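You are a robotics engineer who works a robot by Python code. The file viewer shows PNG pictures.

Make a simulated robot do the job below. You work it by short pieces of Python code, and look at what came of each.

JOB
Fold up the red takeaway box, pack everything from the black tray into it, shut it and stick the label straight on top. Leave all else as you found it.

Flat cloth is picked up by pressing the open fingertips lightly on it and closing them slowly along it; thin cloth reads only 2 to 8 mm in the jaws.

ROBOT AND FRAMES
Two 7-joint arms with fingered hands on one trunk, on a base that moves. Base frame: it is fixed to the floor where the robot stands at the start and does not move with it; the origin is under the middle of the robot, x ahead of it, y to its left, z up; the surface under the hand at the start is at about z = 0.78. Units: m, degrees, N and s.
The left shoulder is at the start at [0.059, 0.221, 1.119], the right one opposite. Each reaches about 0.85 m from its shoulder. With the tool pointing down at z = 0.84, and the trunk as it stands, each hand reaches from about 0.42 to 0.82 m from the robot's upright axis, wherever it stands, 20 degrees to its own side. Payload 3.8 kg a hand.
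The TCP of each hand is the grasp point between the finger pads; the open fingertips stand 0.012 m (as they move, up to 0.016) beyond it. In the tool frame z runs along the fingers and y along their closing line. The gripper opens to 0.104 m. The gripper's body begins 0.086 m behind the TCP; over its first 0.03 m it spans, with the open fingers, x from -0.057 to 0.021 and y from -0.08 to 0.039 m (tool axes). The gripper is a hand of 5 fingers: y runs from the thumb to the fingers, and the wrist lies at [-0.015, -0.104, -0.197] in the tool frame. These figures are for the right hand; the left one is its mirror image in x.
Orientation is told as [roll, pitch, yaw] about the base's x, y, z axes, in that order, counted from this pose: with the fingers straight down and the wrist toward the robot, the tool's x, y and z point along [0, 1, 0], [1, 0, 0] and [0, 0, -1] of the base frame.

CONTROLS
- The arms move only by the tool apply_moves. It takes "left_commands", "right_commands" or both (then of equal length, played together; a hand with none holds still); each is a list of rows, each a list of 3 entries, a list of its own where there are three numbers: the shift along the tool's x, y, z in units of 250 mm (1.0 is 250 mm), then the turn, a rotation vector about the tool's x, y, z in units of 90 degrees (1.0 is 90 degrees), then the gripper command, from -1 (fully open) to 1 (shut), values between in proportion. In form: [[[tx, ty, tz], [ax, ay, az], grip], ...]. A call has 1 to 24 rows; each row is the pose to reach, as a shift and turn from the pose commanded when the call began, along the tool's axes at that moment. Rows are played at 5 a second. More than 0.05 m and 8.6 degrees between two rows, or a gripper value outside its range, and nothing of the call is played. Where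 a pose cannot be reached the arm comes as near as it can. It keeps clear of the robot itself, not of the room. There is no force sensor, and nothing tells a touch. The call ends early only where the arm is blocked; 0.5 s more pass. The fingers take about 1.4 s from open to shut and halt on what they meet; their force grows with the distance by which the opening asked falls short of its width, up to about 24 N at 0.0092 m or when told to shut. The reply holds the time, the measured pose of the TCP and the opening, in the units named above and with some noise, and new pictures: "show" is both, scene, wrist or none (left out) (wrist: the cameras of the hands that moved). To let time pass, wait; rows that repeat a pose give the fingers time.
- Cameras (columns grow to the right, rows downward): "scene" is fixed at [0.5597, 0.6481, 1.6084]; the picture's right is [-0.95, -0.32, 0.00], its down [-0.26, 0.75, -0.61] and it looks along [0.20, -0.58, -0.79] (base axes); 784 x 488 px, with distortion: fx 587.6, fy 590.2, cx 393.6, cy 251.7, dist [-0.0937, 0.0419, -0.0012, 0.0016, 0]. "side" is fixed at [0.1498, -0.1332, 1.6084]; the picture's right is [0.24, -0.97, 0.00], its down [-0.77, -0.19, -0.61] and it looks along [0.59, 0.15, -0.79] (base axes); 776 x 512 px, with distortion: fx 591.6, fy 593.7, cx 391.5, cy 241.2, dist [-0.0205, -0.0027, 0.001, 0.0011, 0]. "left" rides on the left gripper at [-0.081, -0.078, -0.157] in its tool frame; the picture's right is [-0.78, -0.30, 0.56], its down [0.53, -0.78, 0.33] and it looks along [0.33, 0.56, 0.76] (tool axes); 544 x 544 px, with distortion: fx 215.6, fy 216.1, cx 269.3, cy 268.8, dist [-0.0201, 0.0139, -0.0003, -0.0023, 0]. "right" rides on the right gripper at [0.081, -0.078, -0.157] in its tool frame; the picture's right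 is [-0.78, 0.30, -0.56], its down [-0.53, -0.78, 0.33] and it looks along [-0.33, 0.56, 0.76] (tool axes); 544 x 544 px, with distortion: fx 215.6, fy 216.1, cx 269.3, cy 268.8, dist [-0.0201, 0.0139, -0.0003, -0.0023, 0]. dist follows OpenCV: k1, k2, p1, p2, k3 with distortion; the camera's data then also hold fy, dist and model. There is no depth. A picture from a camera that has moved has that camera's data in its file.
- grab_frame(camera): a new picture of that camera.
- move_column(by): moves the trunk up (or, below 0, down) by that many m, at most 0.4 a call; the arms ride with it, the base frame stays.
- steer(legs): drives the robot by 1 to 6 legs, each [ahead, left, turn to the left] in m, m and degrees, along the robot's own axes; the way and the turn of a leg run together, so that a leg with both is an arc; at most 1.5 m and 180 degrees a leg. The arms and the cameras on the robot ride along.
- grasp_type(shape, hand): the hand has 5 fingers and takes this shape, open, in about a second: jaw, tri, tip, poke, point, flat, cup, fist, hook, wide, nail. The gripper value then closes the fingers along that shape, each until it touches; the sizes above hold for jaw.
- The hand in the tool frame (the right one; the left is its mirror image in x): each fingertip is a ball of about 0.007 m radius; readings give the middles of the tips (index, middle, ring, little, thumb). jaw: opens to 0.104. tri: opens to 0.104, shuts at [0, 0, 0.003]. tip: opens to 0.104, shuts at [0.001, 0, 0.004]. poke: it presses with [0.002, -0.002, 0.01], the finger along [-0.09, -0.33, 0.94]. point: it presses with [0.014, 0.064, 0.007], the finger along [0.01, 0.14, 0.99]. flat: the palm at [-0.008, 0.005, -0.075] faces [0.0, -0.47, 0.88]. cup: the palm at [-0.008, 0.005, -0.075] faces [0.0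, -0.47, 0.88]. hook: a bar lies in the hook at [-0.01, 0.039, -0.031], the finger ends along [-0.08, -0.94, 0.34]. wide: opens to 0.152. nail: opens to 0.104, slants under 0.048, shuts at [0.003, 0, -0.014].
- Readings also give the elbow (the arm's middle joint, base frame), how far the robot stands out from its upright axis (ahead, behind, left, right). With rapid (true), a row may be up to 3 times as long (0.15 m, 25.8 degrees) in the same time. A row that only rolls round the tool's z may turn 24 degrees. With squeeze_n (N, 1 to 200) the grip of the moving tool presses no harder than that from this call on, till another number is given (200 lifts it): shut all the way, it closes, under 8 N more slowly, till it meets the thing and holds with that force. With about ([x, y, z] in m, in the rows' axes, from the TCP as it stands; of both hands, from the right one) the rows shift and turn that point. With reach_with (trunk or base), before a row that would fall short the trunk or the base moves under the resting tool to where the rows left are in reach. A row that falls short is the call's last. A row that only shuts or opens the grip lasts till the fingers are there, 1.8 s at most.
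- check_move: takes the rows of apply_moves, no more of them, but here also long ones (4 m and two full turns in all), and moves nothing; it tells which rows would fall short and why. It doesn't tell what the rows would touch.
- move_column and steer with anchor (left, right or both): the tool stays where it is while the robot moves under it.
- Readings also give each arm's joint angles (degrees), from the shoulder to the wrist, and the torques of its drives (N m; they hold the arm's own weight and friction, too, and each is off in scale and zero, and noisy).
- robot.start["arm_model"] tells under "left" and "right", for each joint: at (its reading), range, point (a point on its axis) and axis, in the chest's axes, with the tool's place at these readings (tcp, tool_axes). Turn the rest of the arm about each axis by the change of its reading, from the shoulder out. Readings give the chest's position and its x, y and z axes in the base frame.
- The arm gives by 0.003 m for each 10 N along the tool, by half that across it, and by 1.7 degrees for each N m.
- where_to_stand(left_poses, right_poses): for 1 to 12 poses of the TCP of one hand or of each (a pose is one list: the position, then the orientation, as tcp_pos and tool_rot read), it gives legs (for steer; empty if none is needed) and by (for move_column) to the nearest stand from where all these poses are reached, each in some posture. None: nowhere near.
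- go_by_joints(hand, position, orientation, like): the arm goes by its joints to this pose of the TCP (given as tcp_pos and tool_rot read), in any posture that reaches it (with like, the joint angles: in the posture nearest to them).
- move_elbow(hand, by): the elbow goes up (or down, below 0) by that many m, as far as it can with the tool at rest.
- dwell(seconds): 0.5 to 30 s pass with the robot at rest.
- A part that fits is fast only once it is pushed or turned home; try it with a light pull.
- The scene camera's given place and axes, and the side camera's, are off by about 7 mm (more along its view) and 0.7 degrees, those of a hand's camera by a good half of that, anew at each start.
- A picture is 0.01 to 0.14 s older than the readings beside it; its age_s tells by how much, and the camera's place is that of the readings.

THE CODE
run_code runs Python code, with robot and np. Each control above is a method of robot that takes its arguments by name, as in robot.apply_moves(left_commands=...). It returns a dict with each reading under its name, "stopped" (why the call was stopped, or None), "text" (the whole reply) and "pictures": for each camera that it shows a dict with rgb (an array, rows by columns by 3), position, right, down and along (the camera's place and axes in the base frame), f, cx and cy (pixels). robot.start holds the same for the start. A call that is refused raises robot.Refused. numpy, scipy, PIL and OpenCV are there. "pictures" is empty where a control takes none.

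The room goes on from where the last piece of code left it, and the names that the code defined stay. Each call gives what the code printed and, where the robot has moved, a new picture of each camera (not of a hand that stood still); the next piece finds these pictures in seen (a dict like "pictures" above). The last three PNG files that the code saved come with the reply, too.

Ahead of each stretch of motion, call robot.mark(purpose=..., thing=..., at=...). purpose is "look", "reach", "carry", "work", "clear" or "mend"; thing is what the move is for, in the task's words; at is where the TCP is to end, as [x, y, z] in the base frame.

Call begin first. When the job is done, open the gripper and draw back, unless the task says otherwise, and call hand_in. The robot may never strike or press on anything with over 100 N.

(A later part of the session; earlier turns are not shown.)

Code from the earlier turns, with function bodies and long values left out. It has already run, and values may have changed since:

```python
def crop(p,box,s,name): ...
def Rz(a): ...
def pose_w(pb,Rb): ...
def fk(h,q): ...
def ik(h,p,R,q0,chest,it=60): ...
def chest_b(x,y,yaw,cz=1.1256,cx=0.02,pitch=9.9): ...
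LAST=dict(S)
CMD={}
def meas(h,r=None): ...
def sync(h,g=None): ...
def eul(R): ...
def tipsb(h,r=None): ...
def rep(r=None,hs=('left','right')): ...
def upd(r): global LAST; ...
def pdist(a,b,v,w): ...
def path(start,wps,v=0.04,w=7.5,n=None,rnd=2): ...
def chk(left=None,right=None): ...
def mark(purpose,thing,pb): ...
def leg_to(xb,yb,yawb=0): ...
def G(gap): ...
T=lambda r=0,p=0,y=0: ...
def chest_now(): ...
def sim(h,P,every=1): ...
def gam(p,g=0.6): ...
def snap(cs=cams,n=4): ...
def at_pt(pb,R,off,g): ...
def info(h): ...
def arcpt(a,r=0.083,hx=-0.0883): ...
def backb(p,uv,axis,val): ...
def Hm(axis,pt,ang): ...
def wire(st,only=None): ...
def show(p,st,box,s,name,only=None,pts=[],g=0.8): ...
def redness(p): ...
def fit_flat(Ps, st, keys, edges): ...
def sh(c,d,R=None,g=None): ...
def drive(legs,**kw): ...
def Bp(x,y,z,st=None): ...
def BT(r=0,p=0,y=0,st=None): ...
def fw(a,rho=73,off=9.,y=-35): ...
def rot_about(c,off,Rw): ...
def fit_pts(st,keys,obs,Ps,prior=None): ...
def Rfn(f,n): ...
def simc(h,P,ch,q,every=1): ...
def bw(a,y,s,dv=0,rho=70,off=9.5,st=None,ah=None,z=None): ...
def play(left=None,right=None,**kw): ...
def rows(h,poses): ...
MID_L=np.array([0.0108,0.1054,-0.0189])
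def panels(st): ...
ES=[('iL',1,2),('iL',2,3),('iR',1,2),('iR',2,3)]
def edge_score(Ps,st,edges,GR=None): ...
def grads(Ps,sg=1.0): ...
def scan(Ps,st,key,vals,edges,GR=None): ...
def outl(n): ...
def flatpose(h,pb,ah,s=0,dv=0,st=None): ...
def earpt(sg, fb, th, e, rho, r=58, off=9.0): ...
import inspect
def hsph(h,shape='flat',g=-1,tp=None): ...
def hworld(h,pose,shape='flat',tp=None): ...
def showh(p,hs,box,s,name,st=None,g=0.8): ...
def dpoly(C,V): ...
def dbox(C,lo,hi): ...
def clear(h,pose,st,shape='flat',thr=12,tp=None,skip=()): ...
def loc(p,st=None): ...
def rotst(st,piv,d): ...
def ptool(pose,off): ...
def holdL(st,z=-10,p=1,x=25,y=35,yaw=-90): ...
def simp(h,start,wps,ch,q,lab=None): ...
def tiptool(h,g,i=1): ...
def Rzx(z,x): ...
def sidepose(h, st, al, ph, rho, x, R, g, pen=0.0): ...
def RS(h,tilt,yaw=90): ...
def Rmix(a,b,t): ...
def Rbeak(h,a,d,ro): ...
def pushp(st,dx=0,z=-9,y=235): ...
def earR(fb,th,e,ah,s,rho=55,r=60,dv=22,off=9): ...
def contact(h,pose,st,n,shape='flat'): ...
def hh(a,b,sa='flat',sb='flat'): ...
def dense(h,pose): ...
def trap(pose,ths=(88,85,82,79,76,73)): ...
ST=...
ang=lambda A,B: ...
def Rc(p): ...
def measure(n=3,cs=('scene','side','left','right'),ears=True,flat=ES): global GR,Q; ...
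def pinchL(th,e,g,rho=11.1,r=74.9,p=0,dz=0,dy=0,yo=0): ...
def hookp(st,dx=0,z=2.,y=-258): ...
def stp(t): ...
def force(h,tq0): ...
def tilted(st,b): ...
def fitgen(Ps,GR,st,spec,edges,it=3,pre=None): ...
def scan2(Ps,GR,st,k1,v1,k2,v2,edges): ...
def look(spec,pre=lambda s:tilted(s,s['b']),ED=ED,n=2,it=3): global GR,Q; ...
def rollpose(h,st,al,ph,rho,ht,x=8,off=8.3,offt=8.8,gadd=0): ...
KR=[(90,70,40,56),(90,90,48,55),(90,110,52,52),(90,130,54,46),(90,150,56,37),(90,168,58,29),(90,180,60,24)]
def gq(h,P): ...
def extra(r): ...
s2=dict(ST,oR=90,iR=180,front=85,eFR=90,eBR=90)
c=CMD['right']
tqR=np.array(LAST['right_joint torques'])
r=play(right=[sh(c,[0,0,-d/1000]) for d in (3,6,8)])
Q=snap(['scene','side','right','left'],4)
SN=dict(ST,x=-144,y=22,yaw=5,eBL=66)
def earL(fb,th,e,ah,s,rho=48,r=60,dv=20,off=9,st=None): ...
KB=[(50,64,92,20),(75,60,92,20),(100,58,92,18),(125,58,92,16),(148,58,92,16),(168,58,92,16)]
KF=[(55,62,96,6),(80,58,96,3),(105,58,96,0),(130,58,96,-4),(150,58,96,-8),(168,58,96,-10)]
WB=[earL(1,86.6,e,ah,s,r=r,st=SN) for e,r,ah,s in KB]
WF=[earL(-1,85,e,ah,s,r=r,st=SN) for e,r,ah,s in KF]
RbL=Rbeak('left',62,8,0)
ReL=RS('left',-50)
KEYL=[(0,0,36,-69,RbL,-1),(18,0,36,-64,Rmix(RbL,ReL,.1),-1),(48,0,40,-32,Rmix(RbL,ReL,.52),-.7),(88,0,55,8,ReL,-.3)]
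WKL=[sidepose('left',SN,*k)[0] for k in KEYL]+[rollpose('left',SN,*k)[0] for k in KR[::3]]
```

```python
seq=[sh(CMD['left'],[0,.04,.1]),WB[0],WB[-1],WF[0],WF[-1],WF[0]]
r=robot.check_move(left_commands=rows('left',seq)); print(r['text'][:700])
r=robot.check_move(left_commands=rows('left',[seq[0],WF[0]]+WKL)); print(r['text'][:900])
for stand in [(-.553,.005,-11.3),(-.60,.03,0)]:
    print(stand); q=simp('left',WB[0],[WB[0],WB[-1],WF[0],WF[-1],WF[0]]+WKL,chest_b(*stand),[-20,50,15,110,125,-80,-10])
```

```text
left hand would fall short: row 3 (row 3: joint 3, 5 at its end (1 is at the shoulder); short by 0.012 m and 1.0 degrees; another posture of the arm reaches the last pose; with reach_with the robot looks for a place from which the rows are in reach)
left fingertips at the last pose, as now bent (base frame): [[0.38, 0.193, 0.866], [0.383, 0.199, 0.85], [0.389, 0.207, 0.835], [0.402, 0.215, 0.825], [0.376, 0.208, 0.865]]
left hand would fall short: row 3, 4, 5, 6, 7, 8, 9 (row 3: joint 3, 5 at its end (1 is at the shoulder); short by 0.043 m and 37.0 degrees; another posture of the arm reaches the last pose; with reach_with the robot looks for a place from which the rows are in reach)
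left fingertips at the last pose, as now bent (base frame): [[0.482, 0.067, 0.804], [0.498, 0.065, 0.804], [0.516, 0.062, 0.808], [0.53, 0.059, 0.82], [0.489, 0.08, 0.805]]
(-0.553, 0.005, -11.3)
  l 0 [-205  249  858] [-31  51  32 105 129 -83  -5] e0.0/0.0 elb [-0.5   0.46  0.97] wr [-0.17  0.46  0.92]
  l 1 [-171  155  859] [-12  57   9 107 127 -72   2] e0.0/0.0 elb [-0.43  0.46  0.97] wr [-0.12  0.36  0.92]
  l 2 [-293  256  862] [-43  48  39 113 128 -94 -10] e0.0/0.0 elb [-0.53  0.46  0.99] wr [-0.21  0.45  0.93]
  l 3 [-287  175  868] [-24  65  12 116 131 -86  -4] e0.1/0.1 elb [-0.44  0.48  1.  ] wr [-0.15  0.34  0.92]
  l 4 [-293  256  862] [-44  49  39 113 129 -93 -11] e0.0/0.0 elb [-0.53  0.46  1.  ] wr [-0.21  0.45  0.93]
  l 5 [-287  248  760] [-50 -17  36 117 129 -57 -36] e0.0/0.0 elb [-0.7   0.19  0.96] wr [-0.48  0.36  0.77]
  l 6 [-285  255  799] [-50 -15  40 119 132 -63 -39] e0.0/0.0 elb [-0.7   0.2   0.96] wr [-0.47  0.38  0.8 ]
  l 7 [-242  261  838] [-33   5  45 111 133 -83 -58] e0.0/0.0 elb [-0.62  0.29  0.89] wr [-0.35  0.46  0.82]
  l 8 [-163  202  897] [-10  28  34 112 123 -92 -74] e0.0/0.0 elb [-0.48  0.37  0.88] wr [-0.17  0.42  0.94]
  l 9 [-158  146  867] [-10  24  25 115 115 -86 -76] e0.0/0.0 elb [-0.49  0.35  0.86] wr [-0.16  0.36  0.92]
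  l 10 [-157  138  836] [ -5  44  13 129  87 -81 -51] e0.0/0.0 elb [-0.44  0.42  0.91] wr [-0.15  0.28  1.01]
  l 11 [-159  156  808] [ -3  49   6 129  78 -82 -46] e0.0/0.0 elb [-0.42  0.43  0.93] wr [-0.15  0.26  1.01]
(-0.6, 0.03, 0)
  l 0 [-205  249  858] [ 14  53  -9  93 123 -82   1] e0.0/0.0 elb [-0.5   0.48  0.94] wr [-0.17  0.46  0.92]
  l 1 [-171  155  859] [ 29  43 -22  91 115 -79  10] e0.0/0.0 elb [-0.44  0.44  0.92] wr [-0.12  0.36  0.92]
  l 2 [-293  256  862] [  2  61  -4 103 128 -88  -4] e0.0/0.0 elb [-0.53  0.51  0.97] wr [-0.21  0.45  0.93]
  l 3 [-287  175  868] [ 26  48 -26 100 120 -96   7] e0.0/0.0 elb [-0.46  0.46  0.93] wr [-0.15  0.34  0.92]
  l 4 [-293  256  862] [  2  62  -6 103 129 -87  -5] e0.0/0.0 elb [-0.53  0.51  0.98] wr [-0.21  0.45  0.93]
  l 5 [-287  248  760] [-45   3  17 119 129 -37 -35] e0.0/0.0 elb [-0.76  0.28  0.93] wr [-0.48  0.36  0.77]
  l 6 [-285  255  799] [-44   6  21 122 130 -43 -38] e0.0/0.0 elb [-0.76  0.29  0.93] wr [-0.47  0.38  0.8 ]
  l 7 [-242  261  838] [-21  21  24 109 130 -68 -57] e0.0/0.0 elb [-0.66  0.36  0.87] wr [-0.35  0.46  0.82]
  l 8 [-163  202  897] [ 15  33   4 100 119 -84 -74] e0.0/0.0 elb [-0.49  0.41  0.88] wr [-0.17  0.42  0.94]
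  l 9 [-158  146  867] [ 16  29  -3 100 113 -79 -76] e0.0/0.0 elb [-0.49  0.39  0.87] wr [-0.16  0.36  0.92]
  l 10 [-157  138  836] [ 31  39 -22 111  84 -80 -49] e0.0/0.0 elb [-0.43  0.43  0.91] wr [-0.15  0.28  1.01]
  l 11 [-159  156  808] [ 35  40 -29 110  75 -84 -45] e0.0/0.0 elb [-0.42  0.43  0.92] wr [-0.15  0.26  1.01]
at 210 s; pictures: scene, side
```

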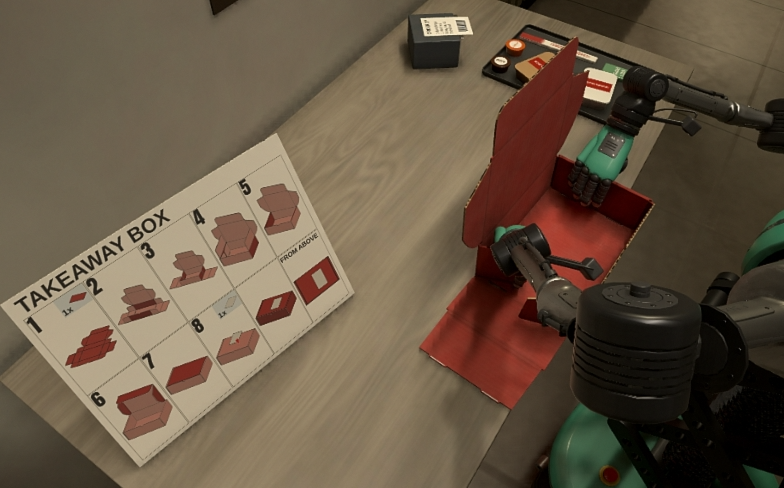

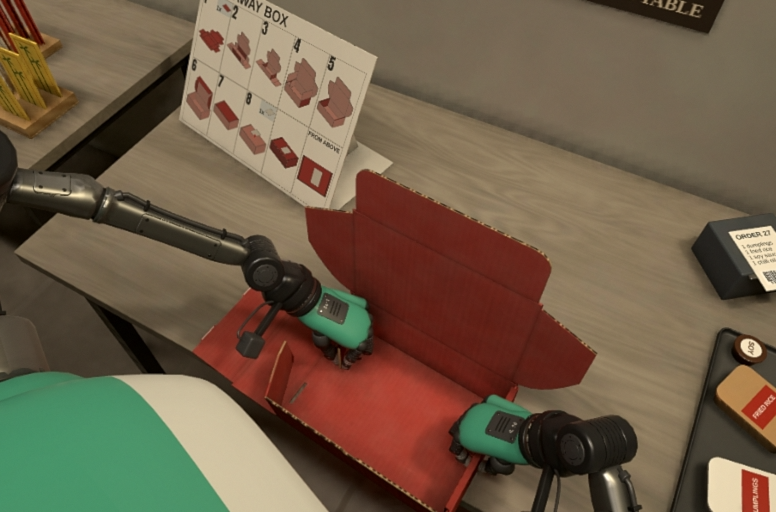

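```python
l0=CMD['left']; m=meas('left'); Rl=l0[1]
def LP(x,y,z,g,R=Rl): return (Bp(x,y,z),R,g)
wl=[sh(l0,[0,0,.007],g=.8),sh(l0,[0,0,.014],g=.5),LP(22,112,38,.25),LP(20,124,70,.1),LP(18,138,104,.1),LP(18,175,120,.1),LP(20,215,122,.1)]
for p in wl[2:]: print(clear('left',p,dict(ST,eBL=90),'jaw'))
mark('clear','left back ear',wl[-1][0]); play(left=wl,squeeze_n=200)
upd(robot.move_elbow(hand='left',by=-0.2)); rep(); print(LAST['left_elbow'])
measure(ears=False,flat=[e for e in ES if e[0].endswith('L')]+[('base',0,1)]*0) if False else None
Q=snap(['scene','side','left','right'],2); GR=grads(Q)
scan(Q,ST,'back',np.arange(60,95,.5),outl('tuck')+outl('dL')+outl('dR'),GR); scan(Q,ST,'front',np.arange(70,95,.5),[('front',1,2)],GR)
for k in ('eBL','eFL'): scan(Q,ST,k,np.arange(50,100,1.),outl(k),GR)
show(Q['scene'],ST,(400,0,784,420),2.6,'a.png')
```

```text
{'back': 'little 11', 'lid': 'little 11', 'eBL': 'thumb -5'}
{'eBL': 'thumb 10'}
{}
{}
{}
left p [-105.1  239.1  903.4] rpy [ -0.1  -0.7 -74.7] err [ 0.5 -2.3 -0.1] [-0.7 -0.1 -0.2] gap 0.0467 jaw q [26, 109, -31, 121, 135, -46, -62]
right p [-155.9 -102.7  804.8] rpy [-0.1  0.8 85.1] err [3.2 2.2 4.6] [ 0.4 -0.1  0.1] gap 0.0139 jaw q [41, 30, -42, 110, 71, -84, -44]
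left p [-105.8  241.1  902.9] rpy [  0.   -0.4 -74.6] err [-0.2 -0.4 -0.6] [-0.4 -0.1 -0.1] gap 0.0467 jaw q [150, 104, -138, 121, 107, -69, -45]
right p [-155.4 -102.6  804.7] rpy [-0.2  0.8 85. ] err [3.7 2.3 4.5] [ 0.4 -0.2  0. ] gap 0.014 jaw q [42, 31, -42, 110, 72, -84, -43]
[0.3327, 0.4628, 1.0638]
back 83.5 contrast 2.16
front 86.5 contrast 2.6
eBL 66.0 contrast 1.26
eFL 62.0 contrast 1.85
at 215 s; pictures: scene, right, left, side, a.png
```

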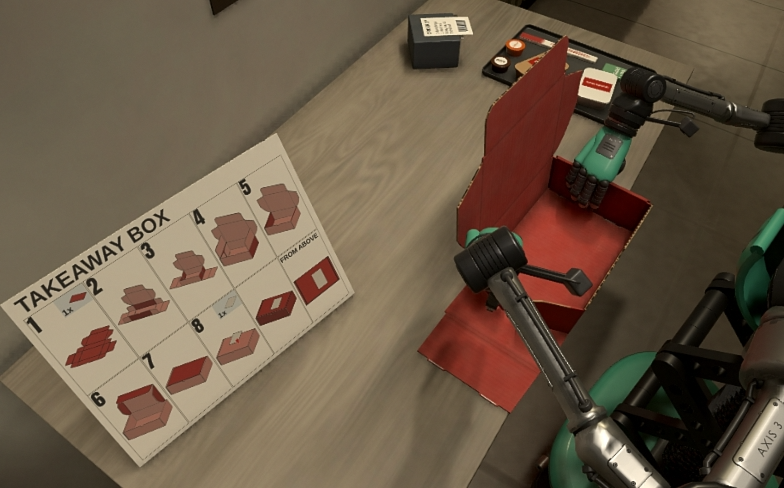

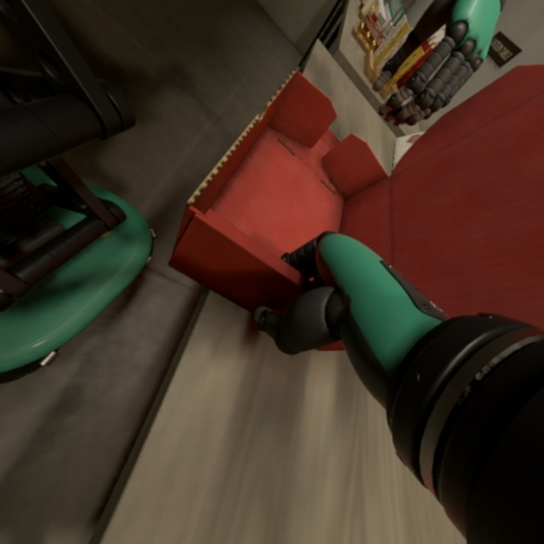

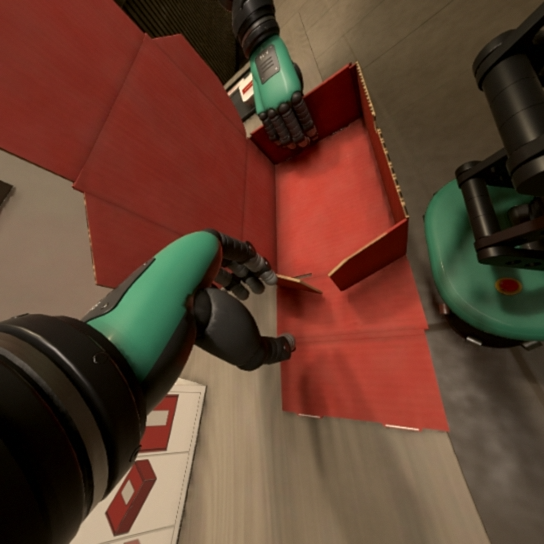

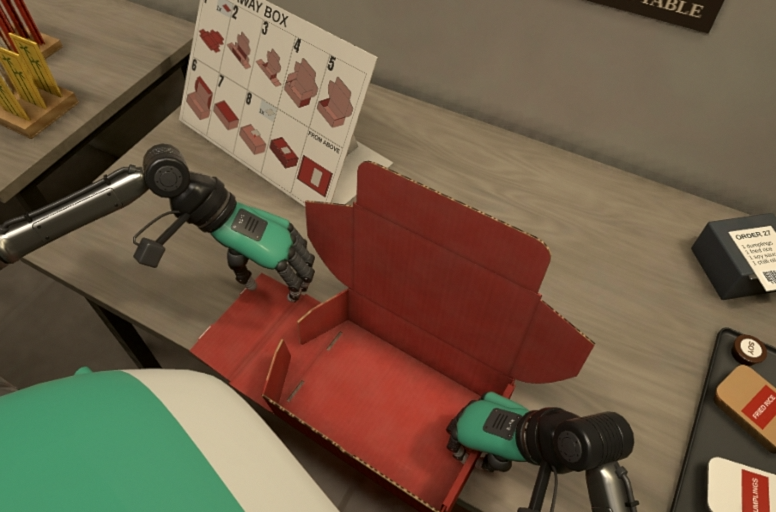

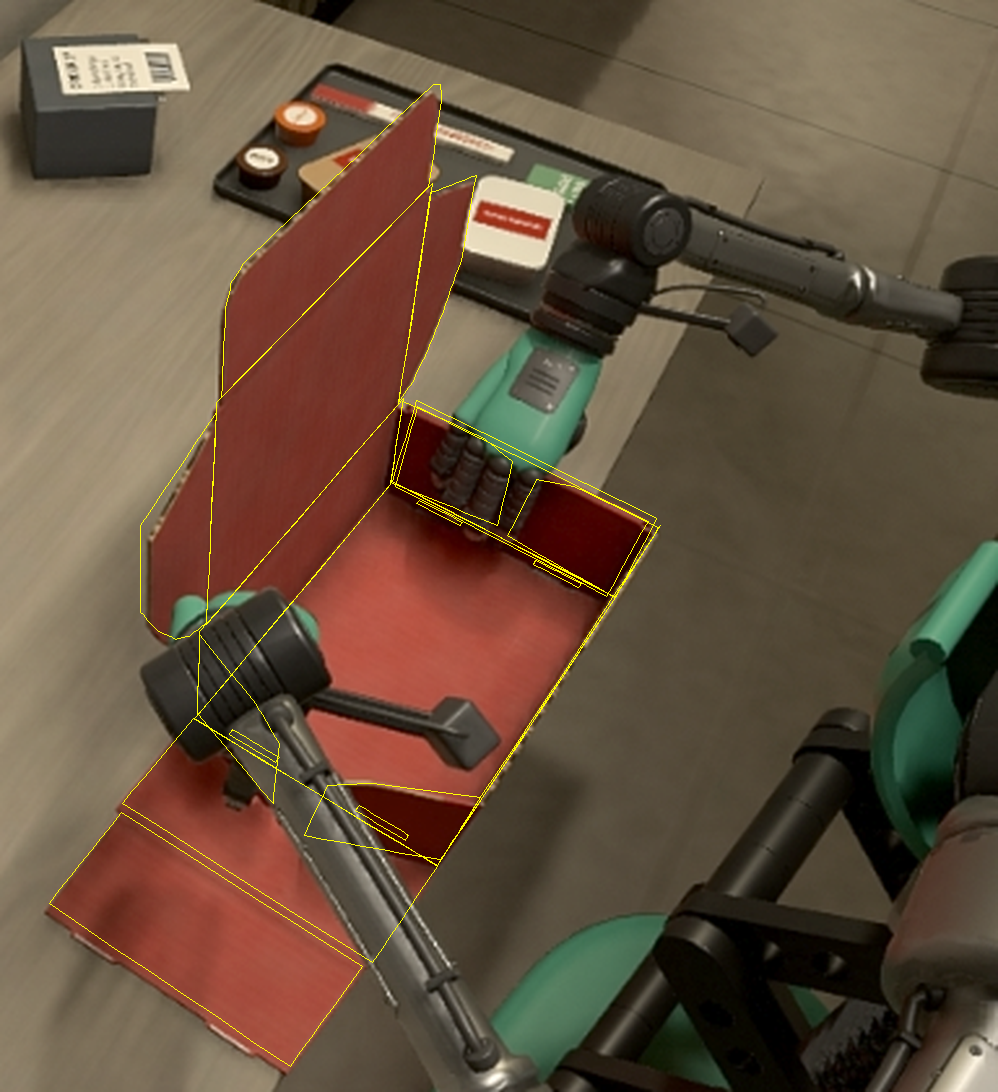

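```python
sync('left'); ch=chest_now()
PW=flatpose('left',(30,262,72),92,20,20,st=SN)
def jpath(h,q1,shape='jaw',st=None,g=-1):
    q0=np.array(LAST[h+'_joint angles']); cp,cR=chest_now()
    for t in np.linspace(0,1,11):
        p,R,pts,_=fk(h,q0*(1-t)+np.array(q1)*t); pose=(cR@p+cp,cR@R,g)
        print(round(t,1),np.round(pose[0]*1000),'wr',np.round((cR@pts[5]+cp)*1000),clear(h,pose,st or ST,shape,thr=25))
for q0 in ([-30,50,30,110,128,-80,-8],[0,60,0,110,128,-80,-8],[30,70,-35,110,135,-80,-8]):
    q1,e,pts=ik('left',PW[0],PW[1],q0,ch); print(np.round(q1),e,np.round(pts[3],2)); jpath('left',q1,g=.1)
```

```text
[-38.  50.  45.  99. 132. -95.  -9.] 2.4784933980940898e-05 [-0.52  0.47  0.99]
0.0 [-106.  240.  904.] wr [-120.  347. 1100.] {}
0.1 [-111.  261.  910.] wr [-110.  349. 1116.] {}
0.2 [-114.  256.  916.] wr [ -94.  334. 1124.] {}
0.3 [-118.  233.  917.] wr [ -77.  311. 1122.] {'dL': 'palm 20'}
0.4 [-127.  203.  914.] wr [ -63.  290. 1110.] {'dL': 'palm 18'}
0.5 [-139.  176.  910.] wr [ -53.  281. 1088.] {'dL': 'palm 20'}
0.6 [-152.  163.  907.] wr [ -49.  292. 1058.] {'dL': 'palm 24'}
0.7 [-163.  169.  902.] wr [ -55.  325. 1020.] {}
0.8 [-176.  200.  893.] wr [-78. 382. 980.] {'eFL': 'little 17', 'eBL': 'little 9'}
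0.9 [-197.  255.  883.] wr [-126.  457.  948.] {}
1.0 [-233.  327.  880.] wr [-199.  539.  941.] {}
[-40.  51.  45.  99. 133. -95.  -9.] 2.4487619838364594e-06 [-0.52  0.47  0.99]
0.0 [-106.  240.  904.] wr [-120.  347. 1100.] {}
0.1 [-111.  261.  910.] wr [-110.  349. 1115.] {}
0.2 [-114.  256.  915.] wr [ -94.  335. 1123.] {}
0.3 [-119.  234.  915.] wr [ -77.  313. 1120.] {'dL': 'palm 21'}
0.4 [-128.  204.  912.] wr [ -63.  292. 1107.] {'dL': 'palm 19'}
0.5 [-141.  177.  908.] wr [ -53.  284. 1085.] {'dL': 'palm 21'}
0.6 [-153.  164.  905.] wr [ -50.  294. 1054.] {}
0.7 [-165.  171.  900.] wr [ -56.  327. 1017.] {}
0.8 [-177.  201.  892.] wr [-80. 383. 978.] {'eFL': 'little 15', 'eBL': 'little 8'}
0.9 [-198.  255.  882.] wr [-127.  457.  947.] {}
1.0 [-233.  327.  880.] wr [-199.  539.  941.] {}
[  91.  111. -114.   99.  161.  -80.  -31.] 2.2510352408003715e-05 [-0.47  0.5   1.12]
0.0 [-106.  240.  904.] wr [-120.  347. 1100.] {}
0.1 [-126.  245.  889.] wr [-118.  363. 1079.] {}
0.2 [-146.  250.  878.] wr [-119.  381. 1058.] {'eFL': 'index 23'}
0.3 [-164.  256.  871.] wr [-122.  399. 1038.] {'eFL': 'index 21'}
0.4 [-180.  263.  866.] wr [-128.  418. 1018.] {}
0.5 [-195.  270.  864.] wr [-136.  438. 1000.] {}
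0.6 [-207.  279.  865.] wr [-145.  458.  984.] {}
0.7 [-217.  289.  867.] wr [-157.  478.  970.] {}
0.8 [-224.  300.  870.] wr [-170.  498.  958.] {}
0.9 [-229.  313.  874.] wr [-184.  519.  948.] {}
1.0 [-233.  327.  880.] wr [-199.  539.  941.] {}
at 215 s; pictures: none, as the robot has not moved
```

```python
def jmin(h,q1,shape='jaw',st=None,g=-1):
    q0=np.array(LAST[h+'_joint angles']); cp,cR=chest_now(); best={}
    for t in np.linspace(0,1,21):
        p,R,pts,_=fk(h,q0*(1-t)+np.array(q1)*t)
        for k,v in clear(h,(cR@p+cp,cR@R,g),st or ST,shape,thr=45).items(): best[k]=min(best.get(k,99),int(v.split()[1]))
    return best
for tip,dv in [((30,262,72),20),((10,290,90),25),((-10,300,100),30),((0,280,110),30),((-20,290,80),35)]:
    PW=flatpose('left',tip,92,20,dv,st=SN)
    q1,e,pts=ik('left',PW[0],PW[1],[-30,55,30,110,128,-80,-8],ch); print(tip,dv,np.round(q1),np.round(pts[3],2),jmin('left',q1,g=.1))
```

```text
(30, 262, 72) 20 [-39.  50.  45.  99. 133. -95.  -9.] [-0.52  0.47  0.99] {'eBL': 8, 'dL': 19, 'lid': 26, 'eFL': 1}
(10, 290, 90) 25 [-45.  48.  55. 102. 131. -99.  -6.] [-0.54  0.47  1.  ] {'eBL': 28, 'dL': 23, 'lid': 30, 'eFL': 16}
(-10, 300, 100) 30 [ -49.   45.   63.  108.  128. -101.   -3.] [-0.56  0.46  1.01] {'eBL': 37, 'dL': 26, 'lid': 35, 'eFL': 22}
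(0, 280, 110) 30 [-47.  46.  62. 110. 128. -99.   1.] [-0.55  0.46  1.01] {'eBL': 37, 'dL': 26, 'lid': 37, 'eFL': 34}
(-20, 290, 80) 35 [-51.  43.  63. 113. 123. -98.  -2.] [-0.57  0.46  1.01] {'eBL': 37, 'dL': 26, 'lid': 39, 'front': 38, 'eFL': 11}
at 215 s; pictures: none, as the robot has not moved
```

```python
PW=flatpose('left',(0,280,110),92,20,30,st=SN)
q1,e,pts=ik('left',PW[0],PW[1],[-30,55,30,110,128,-80,-8],ch)
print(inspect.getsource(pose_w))
def gbj(h,pose,like=None):
    w=pose_w(pose); kw={'like':[float(a) for a in like]} if like is not None else {}
    upd(robot.go_by_joints(hand=h,position=w[:3],orientation=w[3:],**kw)); CMD[h]=(np.array(pose[0]),pose[1],CMD[h][2]); rep()
print(pose_w(PW))
```

```text
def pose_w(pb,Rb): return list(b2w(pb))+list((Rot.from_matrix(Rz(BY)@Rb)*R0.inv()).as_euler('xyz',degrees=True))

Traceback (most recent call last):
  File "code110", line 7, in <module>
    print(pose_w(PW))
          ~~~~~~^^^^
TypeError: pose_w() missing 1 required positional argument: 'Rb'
at 215 s; pictures: none, as the robot has not moved
```

```python
def gbj(h,pose,like=None):
    w=[float(a) for a in pose_w(pose[0],pose[1])]; kw={'like':[float(a) for a in like]} if like is not None else {}
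    upd(robot.go_by_joints(hand=h,position=w[:3],orientation=w[3:],**kw)); CMD[h]=(np.array(pose[0]),pose[1],CMD[h][2]); rep()
mark('reach','left back ear',PW[0]); gbj('left',PW,q1)
upd(robot.grasp_type(shape='flat',hand='left')); sync('left',-1)
Q=snap(['scene','side','left','right'],2); GR=grads(Q)
EDB=outl('tuck')+outl('dR')+outl('oL')+outl('iL')+[('front',1,2),('oR',1,2),('oR',0,1)]+outl('slotL1')+outl('slotL-1')
ST=fitgen(Q,GR,ST,[('yaw',2),('x',5),('y',5),('back',3),('front',3)],EDB,4)
show(Q['scene'],ST,(400,0,784,440),2.5,'a.png'); show(Q['side'],ST,(150,100,700,512),2.3,'b.png'); print(loc(meas('right')[0]))
```

```text
left p [-264.7  336.3  926. ] rpy [-65.3  17.8 -32.2] err [-0.7  0.1  0.1] [ 0.1 -0.2  0.3] gap 0.0467 jaw q [-45, 44, 61, 110, 127, -100, 2]
right p [-155.6 -102.4  803.7] rpy [-0.1  0.9 85.2] err [3.4 2.5 3.5] [ 0.3 -0.1  0.2] gap 0.0147 jaw q [41, 31, -42, 110, 71, -84, -44]
{'yaw': -5.0, 'x': -145.1, 'y': 35.7, 'back': 83.7, 'front': 85.3}
[   1.59709005 -138.47890781   22.2       ]
at 222 s; pictures: scene, left, side, a.png, b.png
```

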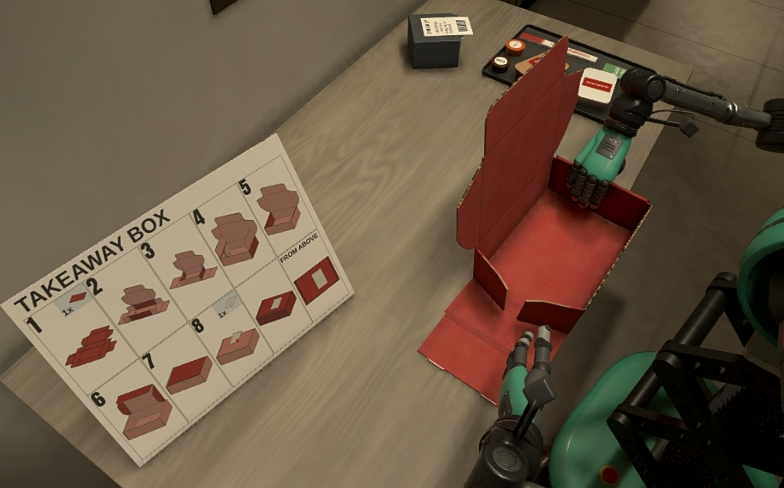

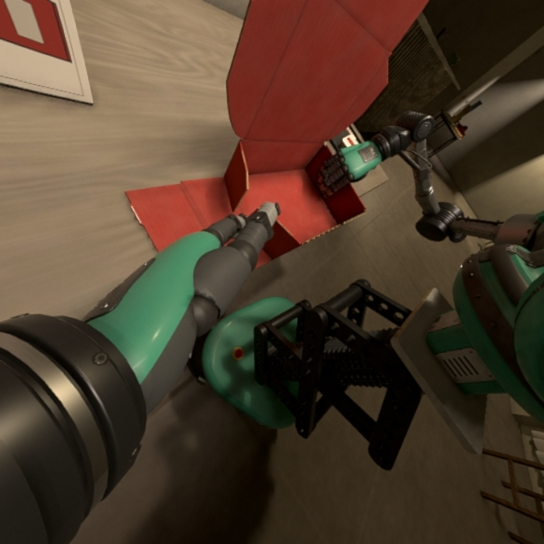

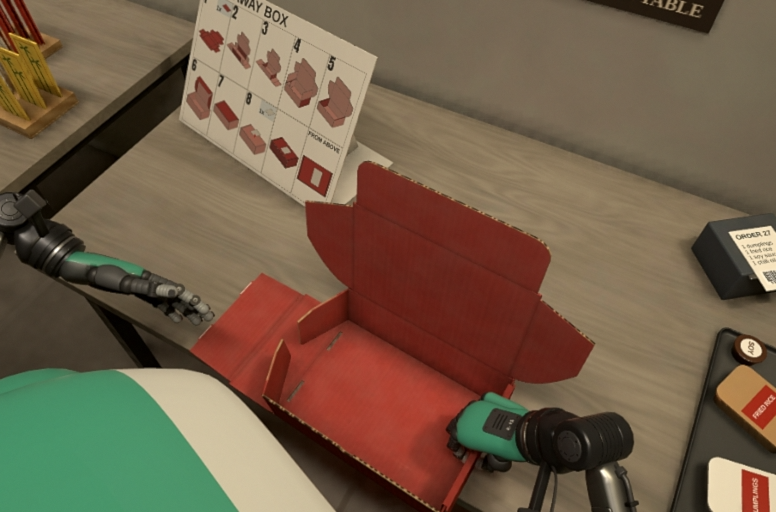

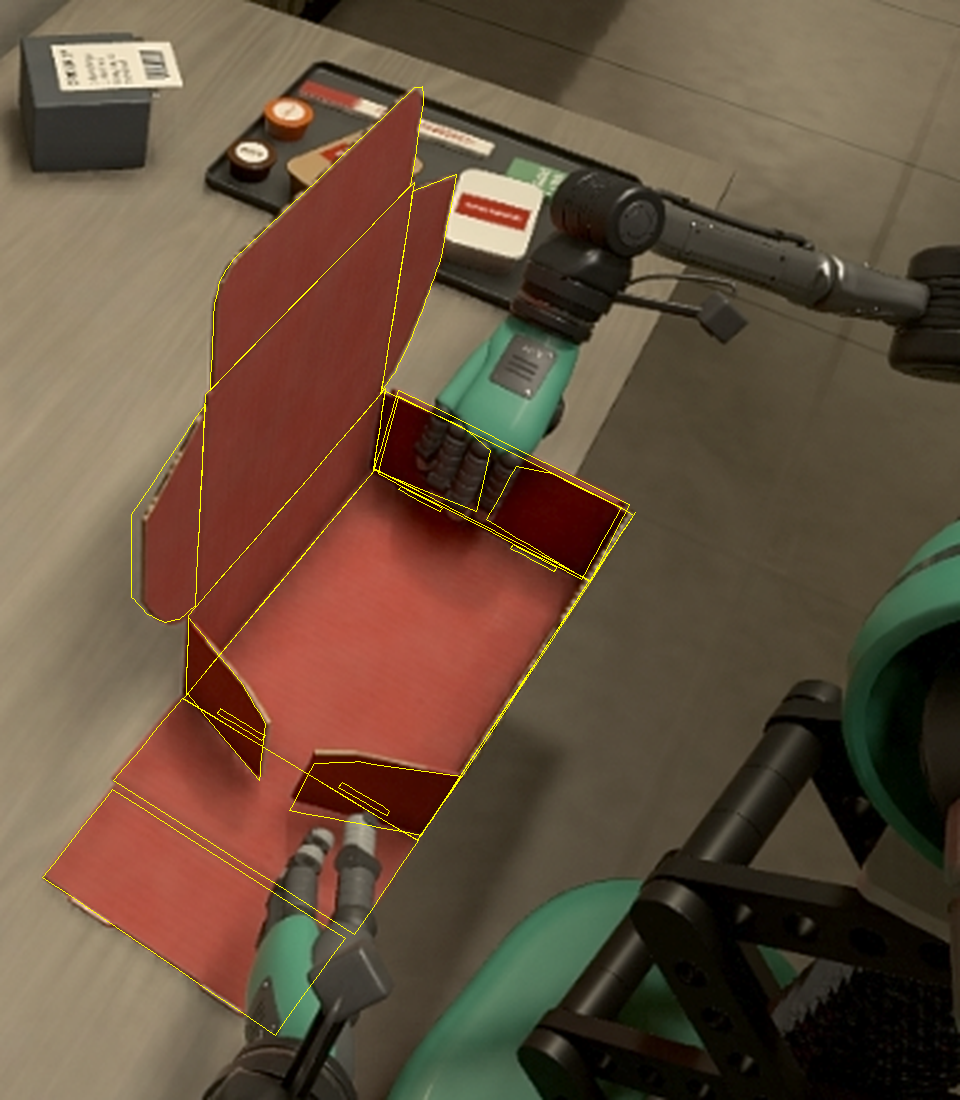

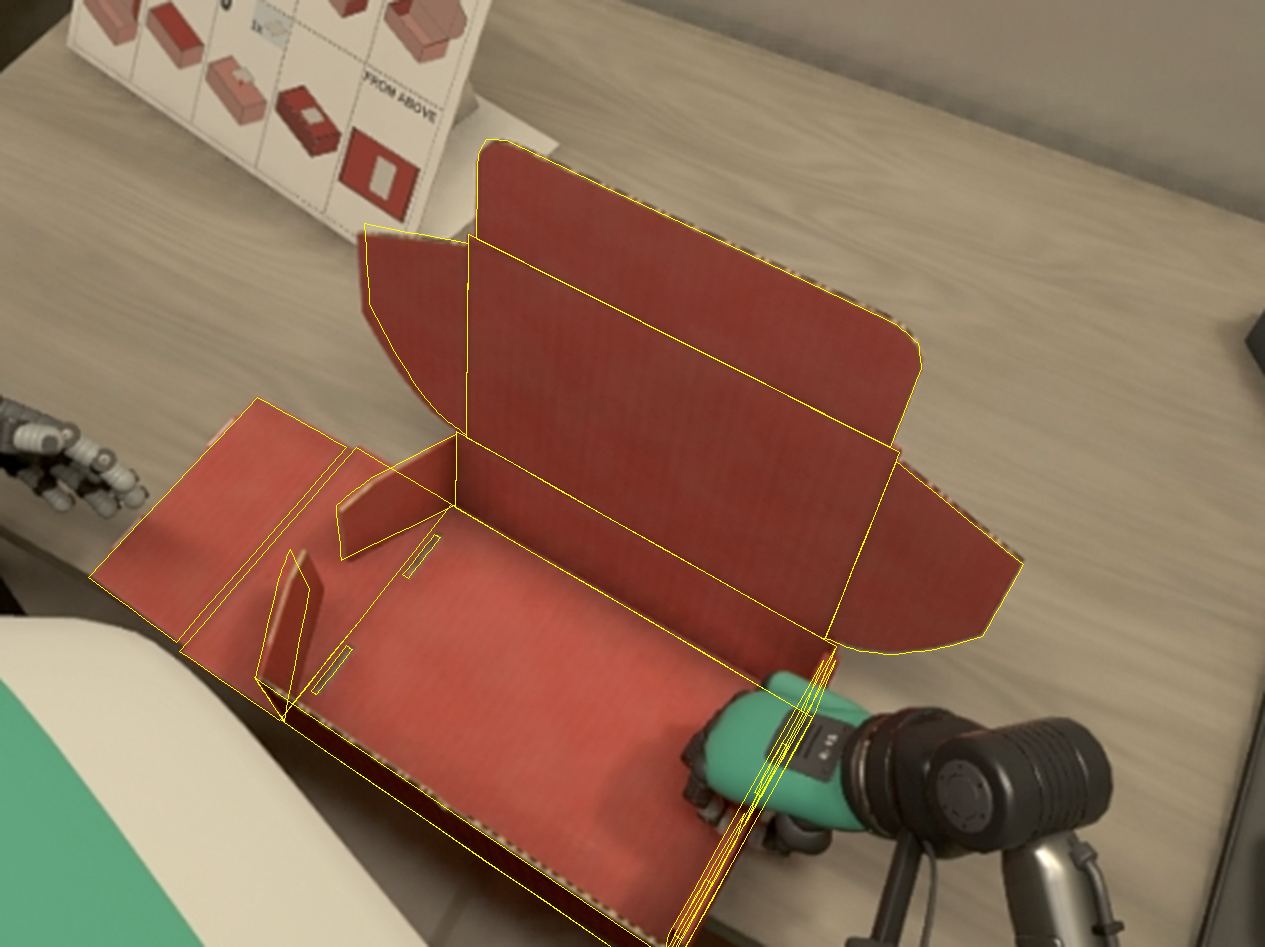

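```python
c=CMD['right']; m=meas('right'); ctr=Bp(0,0,0)
c1=sh(c,[0,0,.0035])
def turned(c,d,ctr,dx=(0,0,0)): return (ctr+Rz(d)@(c[0]-ctr)+np.array(dx),Rz(d)@c[1],c[2])
PT=[c1]+[turned(c1,d,ctr) for d in (1.5,4,6.5,9,10.5)]
mark('work','box (turn it so the left panel overhangs)',PT[-1][0]); play(right=PT)
c=CMD['right']; play(right=[(c[0],c[1],.35)])
Q=snap(['scene','side','left','right'],3); GR=grads(Q)
ST.update(yaw=4.5,eFL=69); ST=fitgen(Q,GR,ST,[('yaw',3),('x',8),('y',6),('back',3),('front',3)],EDB,4)
show(Q['scene'],ST,(400,0,784,440),2.5,'a.png'); crop(gam(Q['scene'],.6),(510,120,670,260),7,'b.png'); crop(gam(Q['right'],.6),(130,170,420,430),4,'c.png'); print(np.round(loc(tipsb('right')),1))
```

```text
left p [-265.  336.  926.] rpy [-65.3  17.9 -32.3] err [-0.3 -0.2  0.1] [ 0.1 -0.1 -0. ] gap 0.0001 flat q [-45, 45, 61, 110, 127, -100, 2]
right p [-131.1 -105.   803.7] rpy [-0.1  1.1 95.2] err [ 2.1  0.1 -0. ] [ 0.1 -0.1 -0.3] gap 0.0138 jaw q [48, 26, -44, 99, 76, -89, -56]
left p [-264.4  336.1  924.8] rpy [-65.4  17.9 -32.3] err [ 0.3 -0.  -1.1] [0. 0. 0.] gap 0.0001 flat q [-45, 45, 61, 110, 127, -100, 2]
right p [-132.2 -104.3  801.6] rpy [-0.2  1.2 95.1] err [ 1.   0.8 -2.1] [ 0.1 -0.2 -0.4] gap 0.0329 jaw q [47, 27, -44, 100, 76, -89, -56]
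{'yaw': 1.7, 'x': -134.9, 'y': 34.2, 'back': 88.1, 'front': 90.0}
[[  -8.3 -115.4   15.7]
 [   8.4 -113.8   15.5]
 [  24.6 -113.1   19.5]
 [  39.  -108.7   31.8]
 [  -0.1 -163.5   17.7]]
at 226 s; pictures: scene, right, left, side, a.png, b.png, c.png
```

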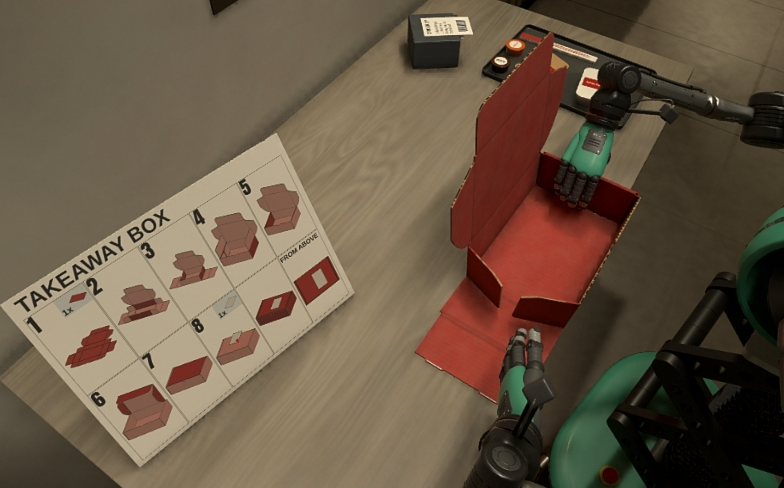

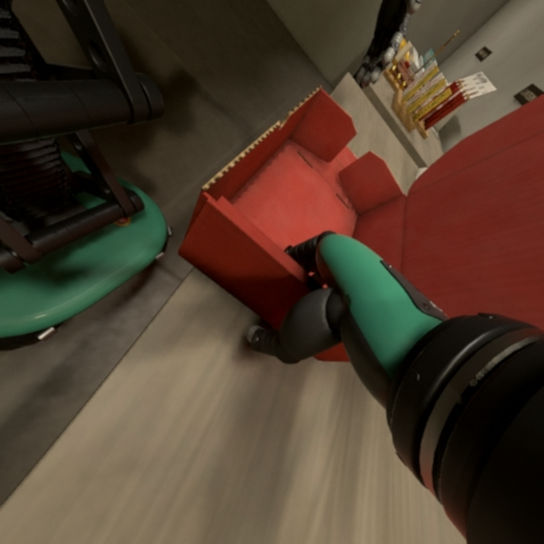

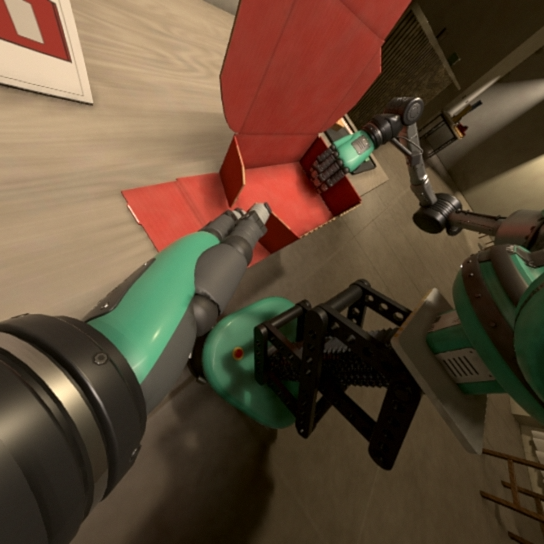

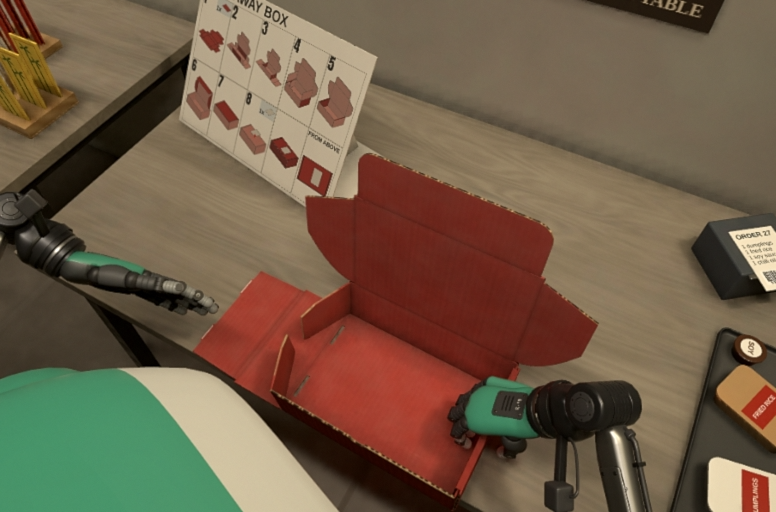

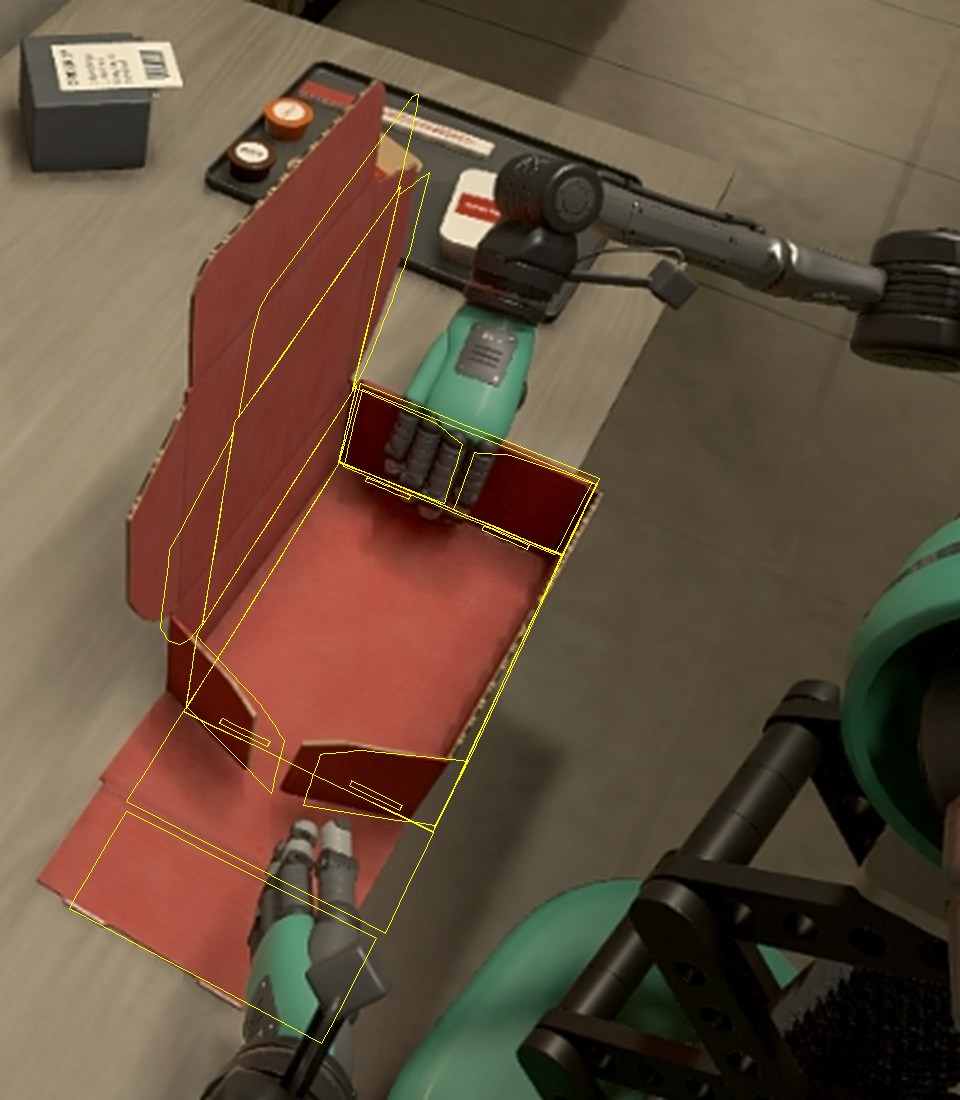

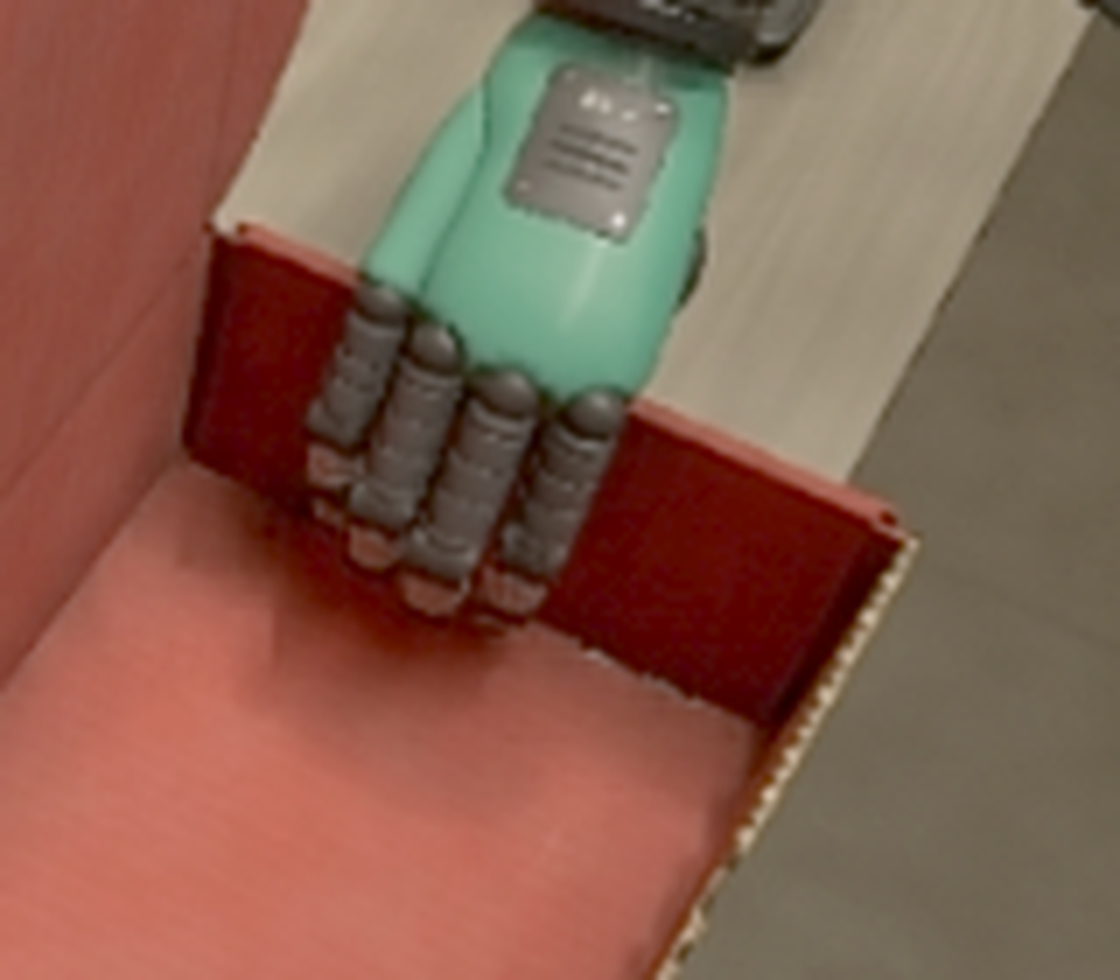

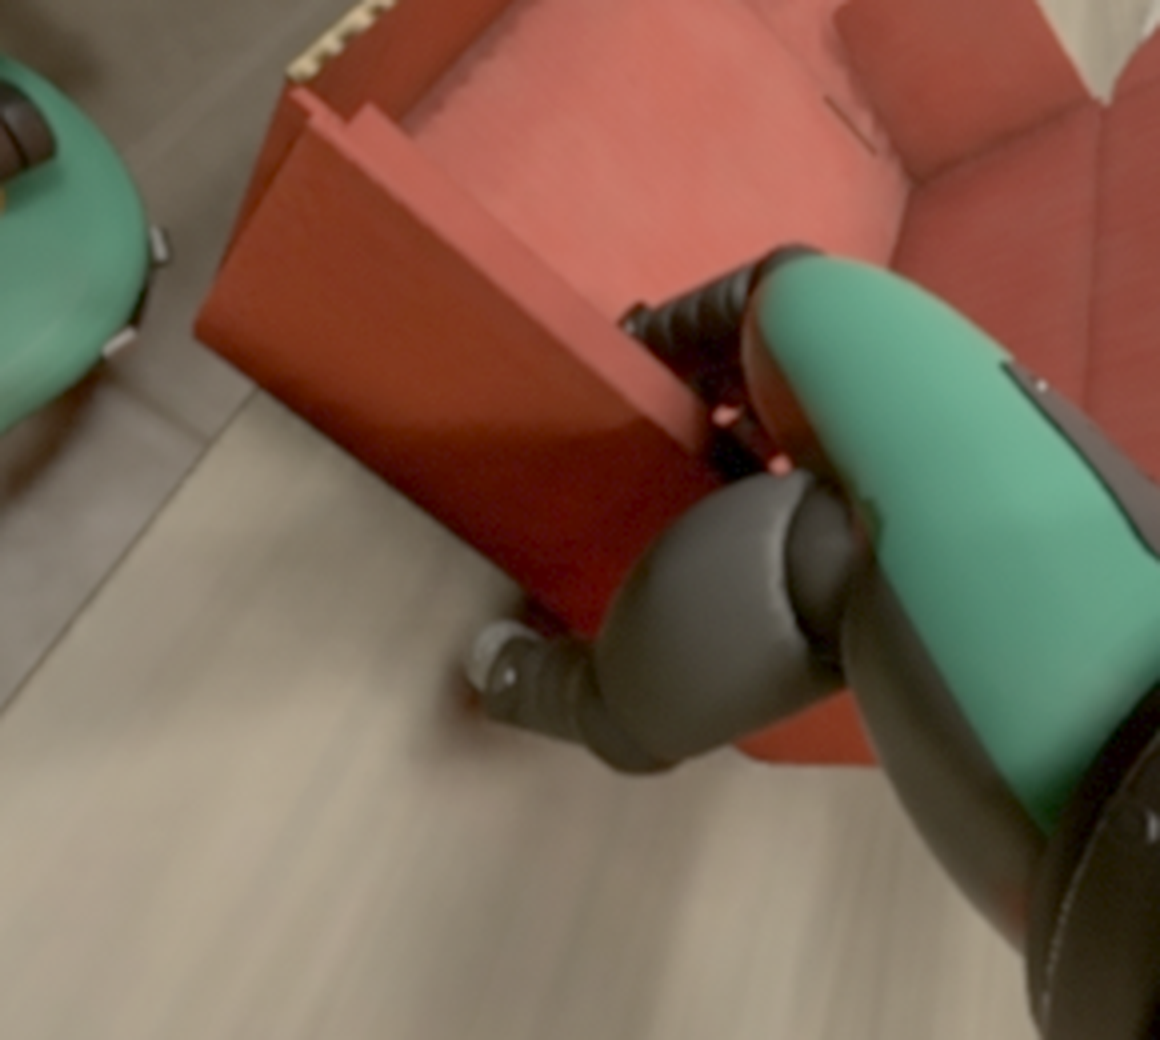

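```python
ST.update(yaw=-1.5,x=-128,y=35,back=83.7,front=85.3); ST=fitgen(Q,GR,ST,[('yaw',1.5),('x',4),('y',4),('back',1.5),('front',2)],EDB,4)
show(Q['scene'],ST,(400,0,784,440),2.5,'a.png'); show(Q['side'],ST,(150,100,700,512),2.3,'b.png')
sync('right',.35); print(loc(CMD['right'][0]))
def holdR(z,g=-.5,x=6,y=-131): return (Bp(x,y,z),Rz(5)@T(0,3,90),g)
HR=holdR(13.5); print(clear('right',HR,ST,'jaw'))
pv=loc(ptool(HR,tiptool('right',-.5)))[:2]
for d in (6,7,8):
    s=rotst(ST,pv,d); print(d,round(s['x'],1),round(s['y'],1),round(s['yaw'],1),'overhang',round(-202-Bp(-87,265,0,st=s)[0]*1000))
LIT_L=np.array([.055,.0755,-.036])
def hookL(st,dx=0,z=2.5,y=285): return at_pt(Bp(87+6+dx,y,z,st=st),flatpose('left',(0,0,0),92,10,32,st=st)[1],LIT_L,-1)
p=hookL(ST,14); print(clear('left',p,ST,thr=25),np.round(loc(hworld('left',p)[0][[13,27,41,55]])), np.round(ptool(p,[.015,-.104,-.197])*1000))
```

```text
{'yaw': -2.2, 'x': -127.7, 'y': 34.7, 'back': 83.8, 'front': 85.4}
[   0.83490114 -139.05855436   20.1       ]
{'base': 'middle -1', 'oR': 'palm 10', 'iR': 'palm 7', 'table': 'middle 2'}
6 -136.5 33.4 3.8 overhang 39
7 -137.9 33.1 4.8 overhang 45
8 -139.4 32.7 5.8 overhang 51
{'oL': 'middle 23', 'iL': 'little 12', 'table': 'little -3'} [[108. 230.  46.]
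 [111. 232.  21.]
 [110. 252.   9.]
 [107. 285.   2.]] [  8. 498. 946.]
at 226 s; pictures: a.png, b.png
```

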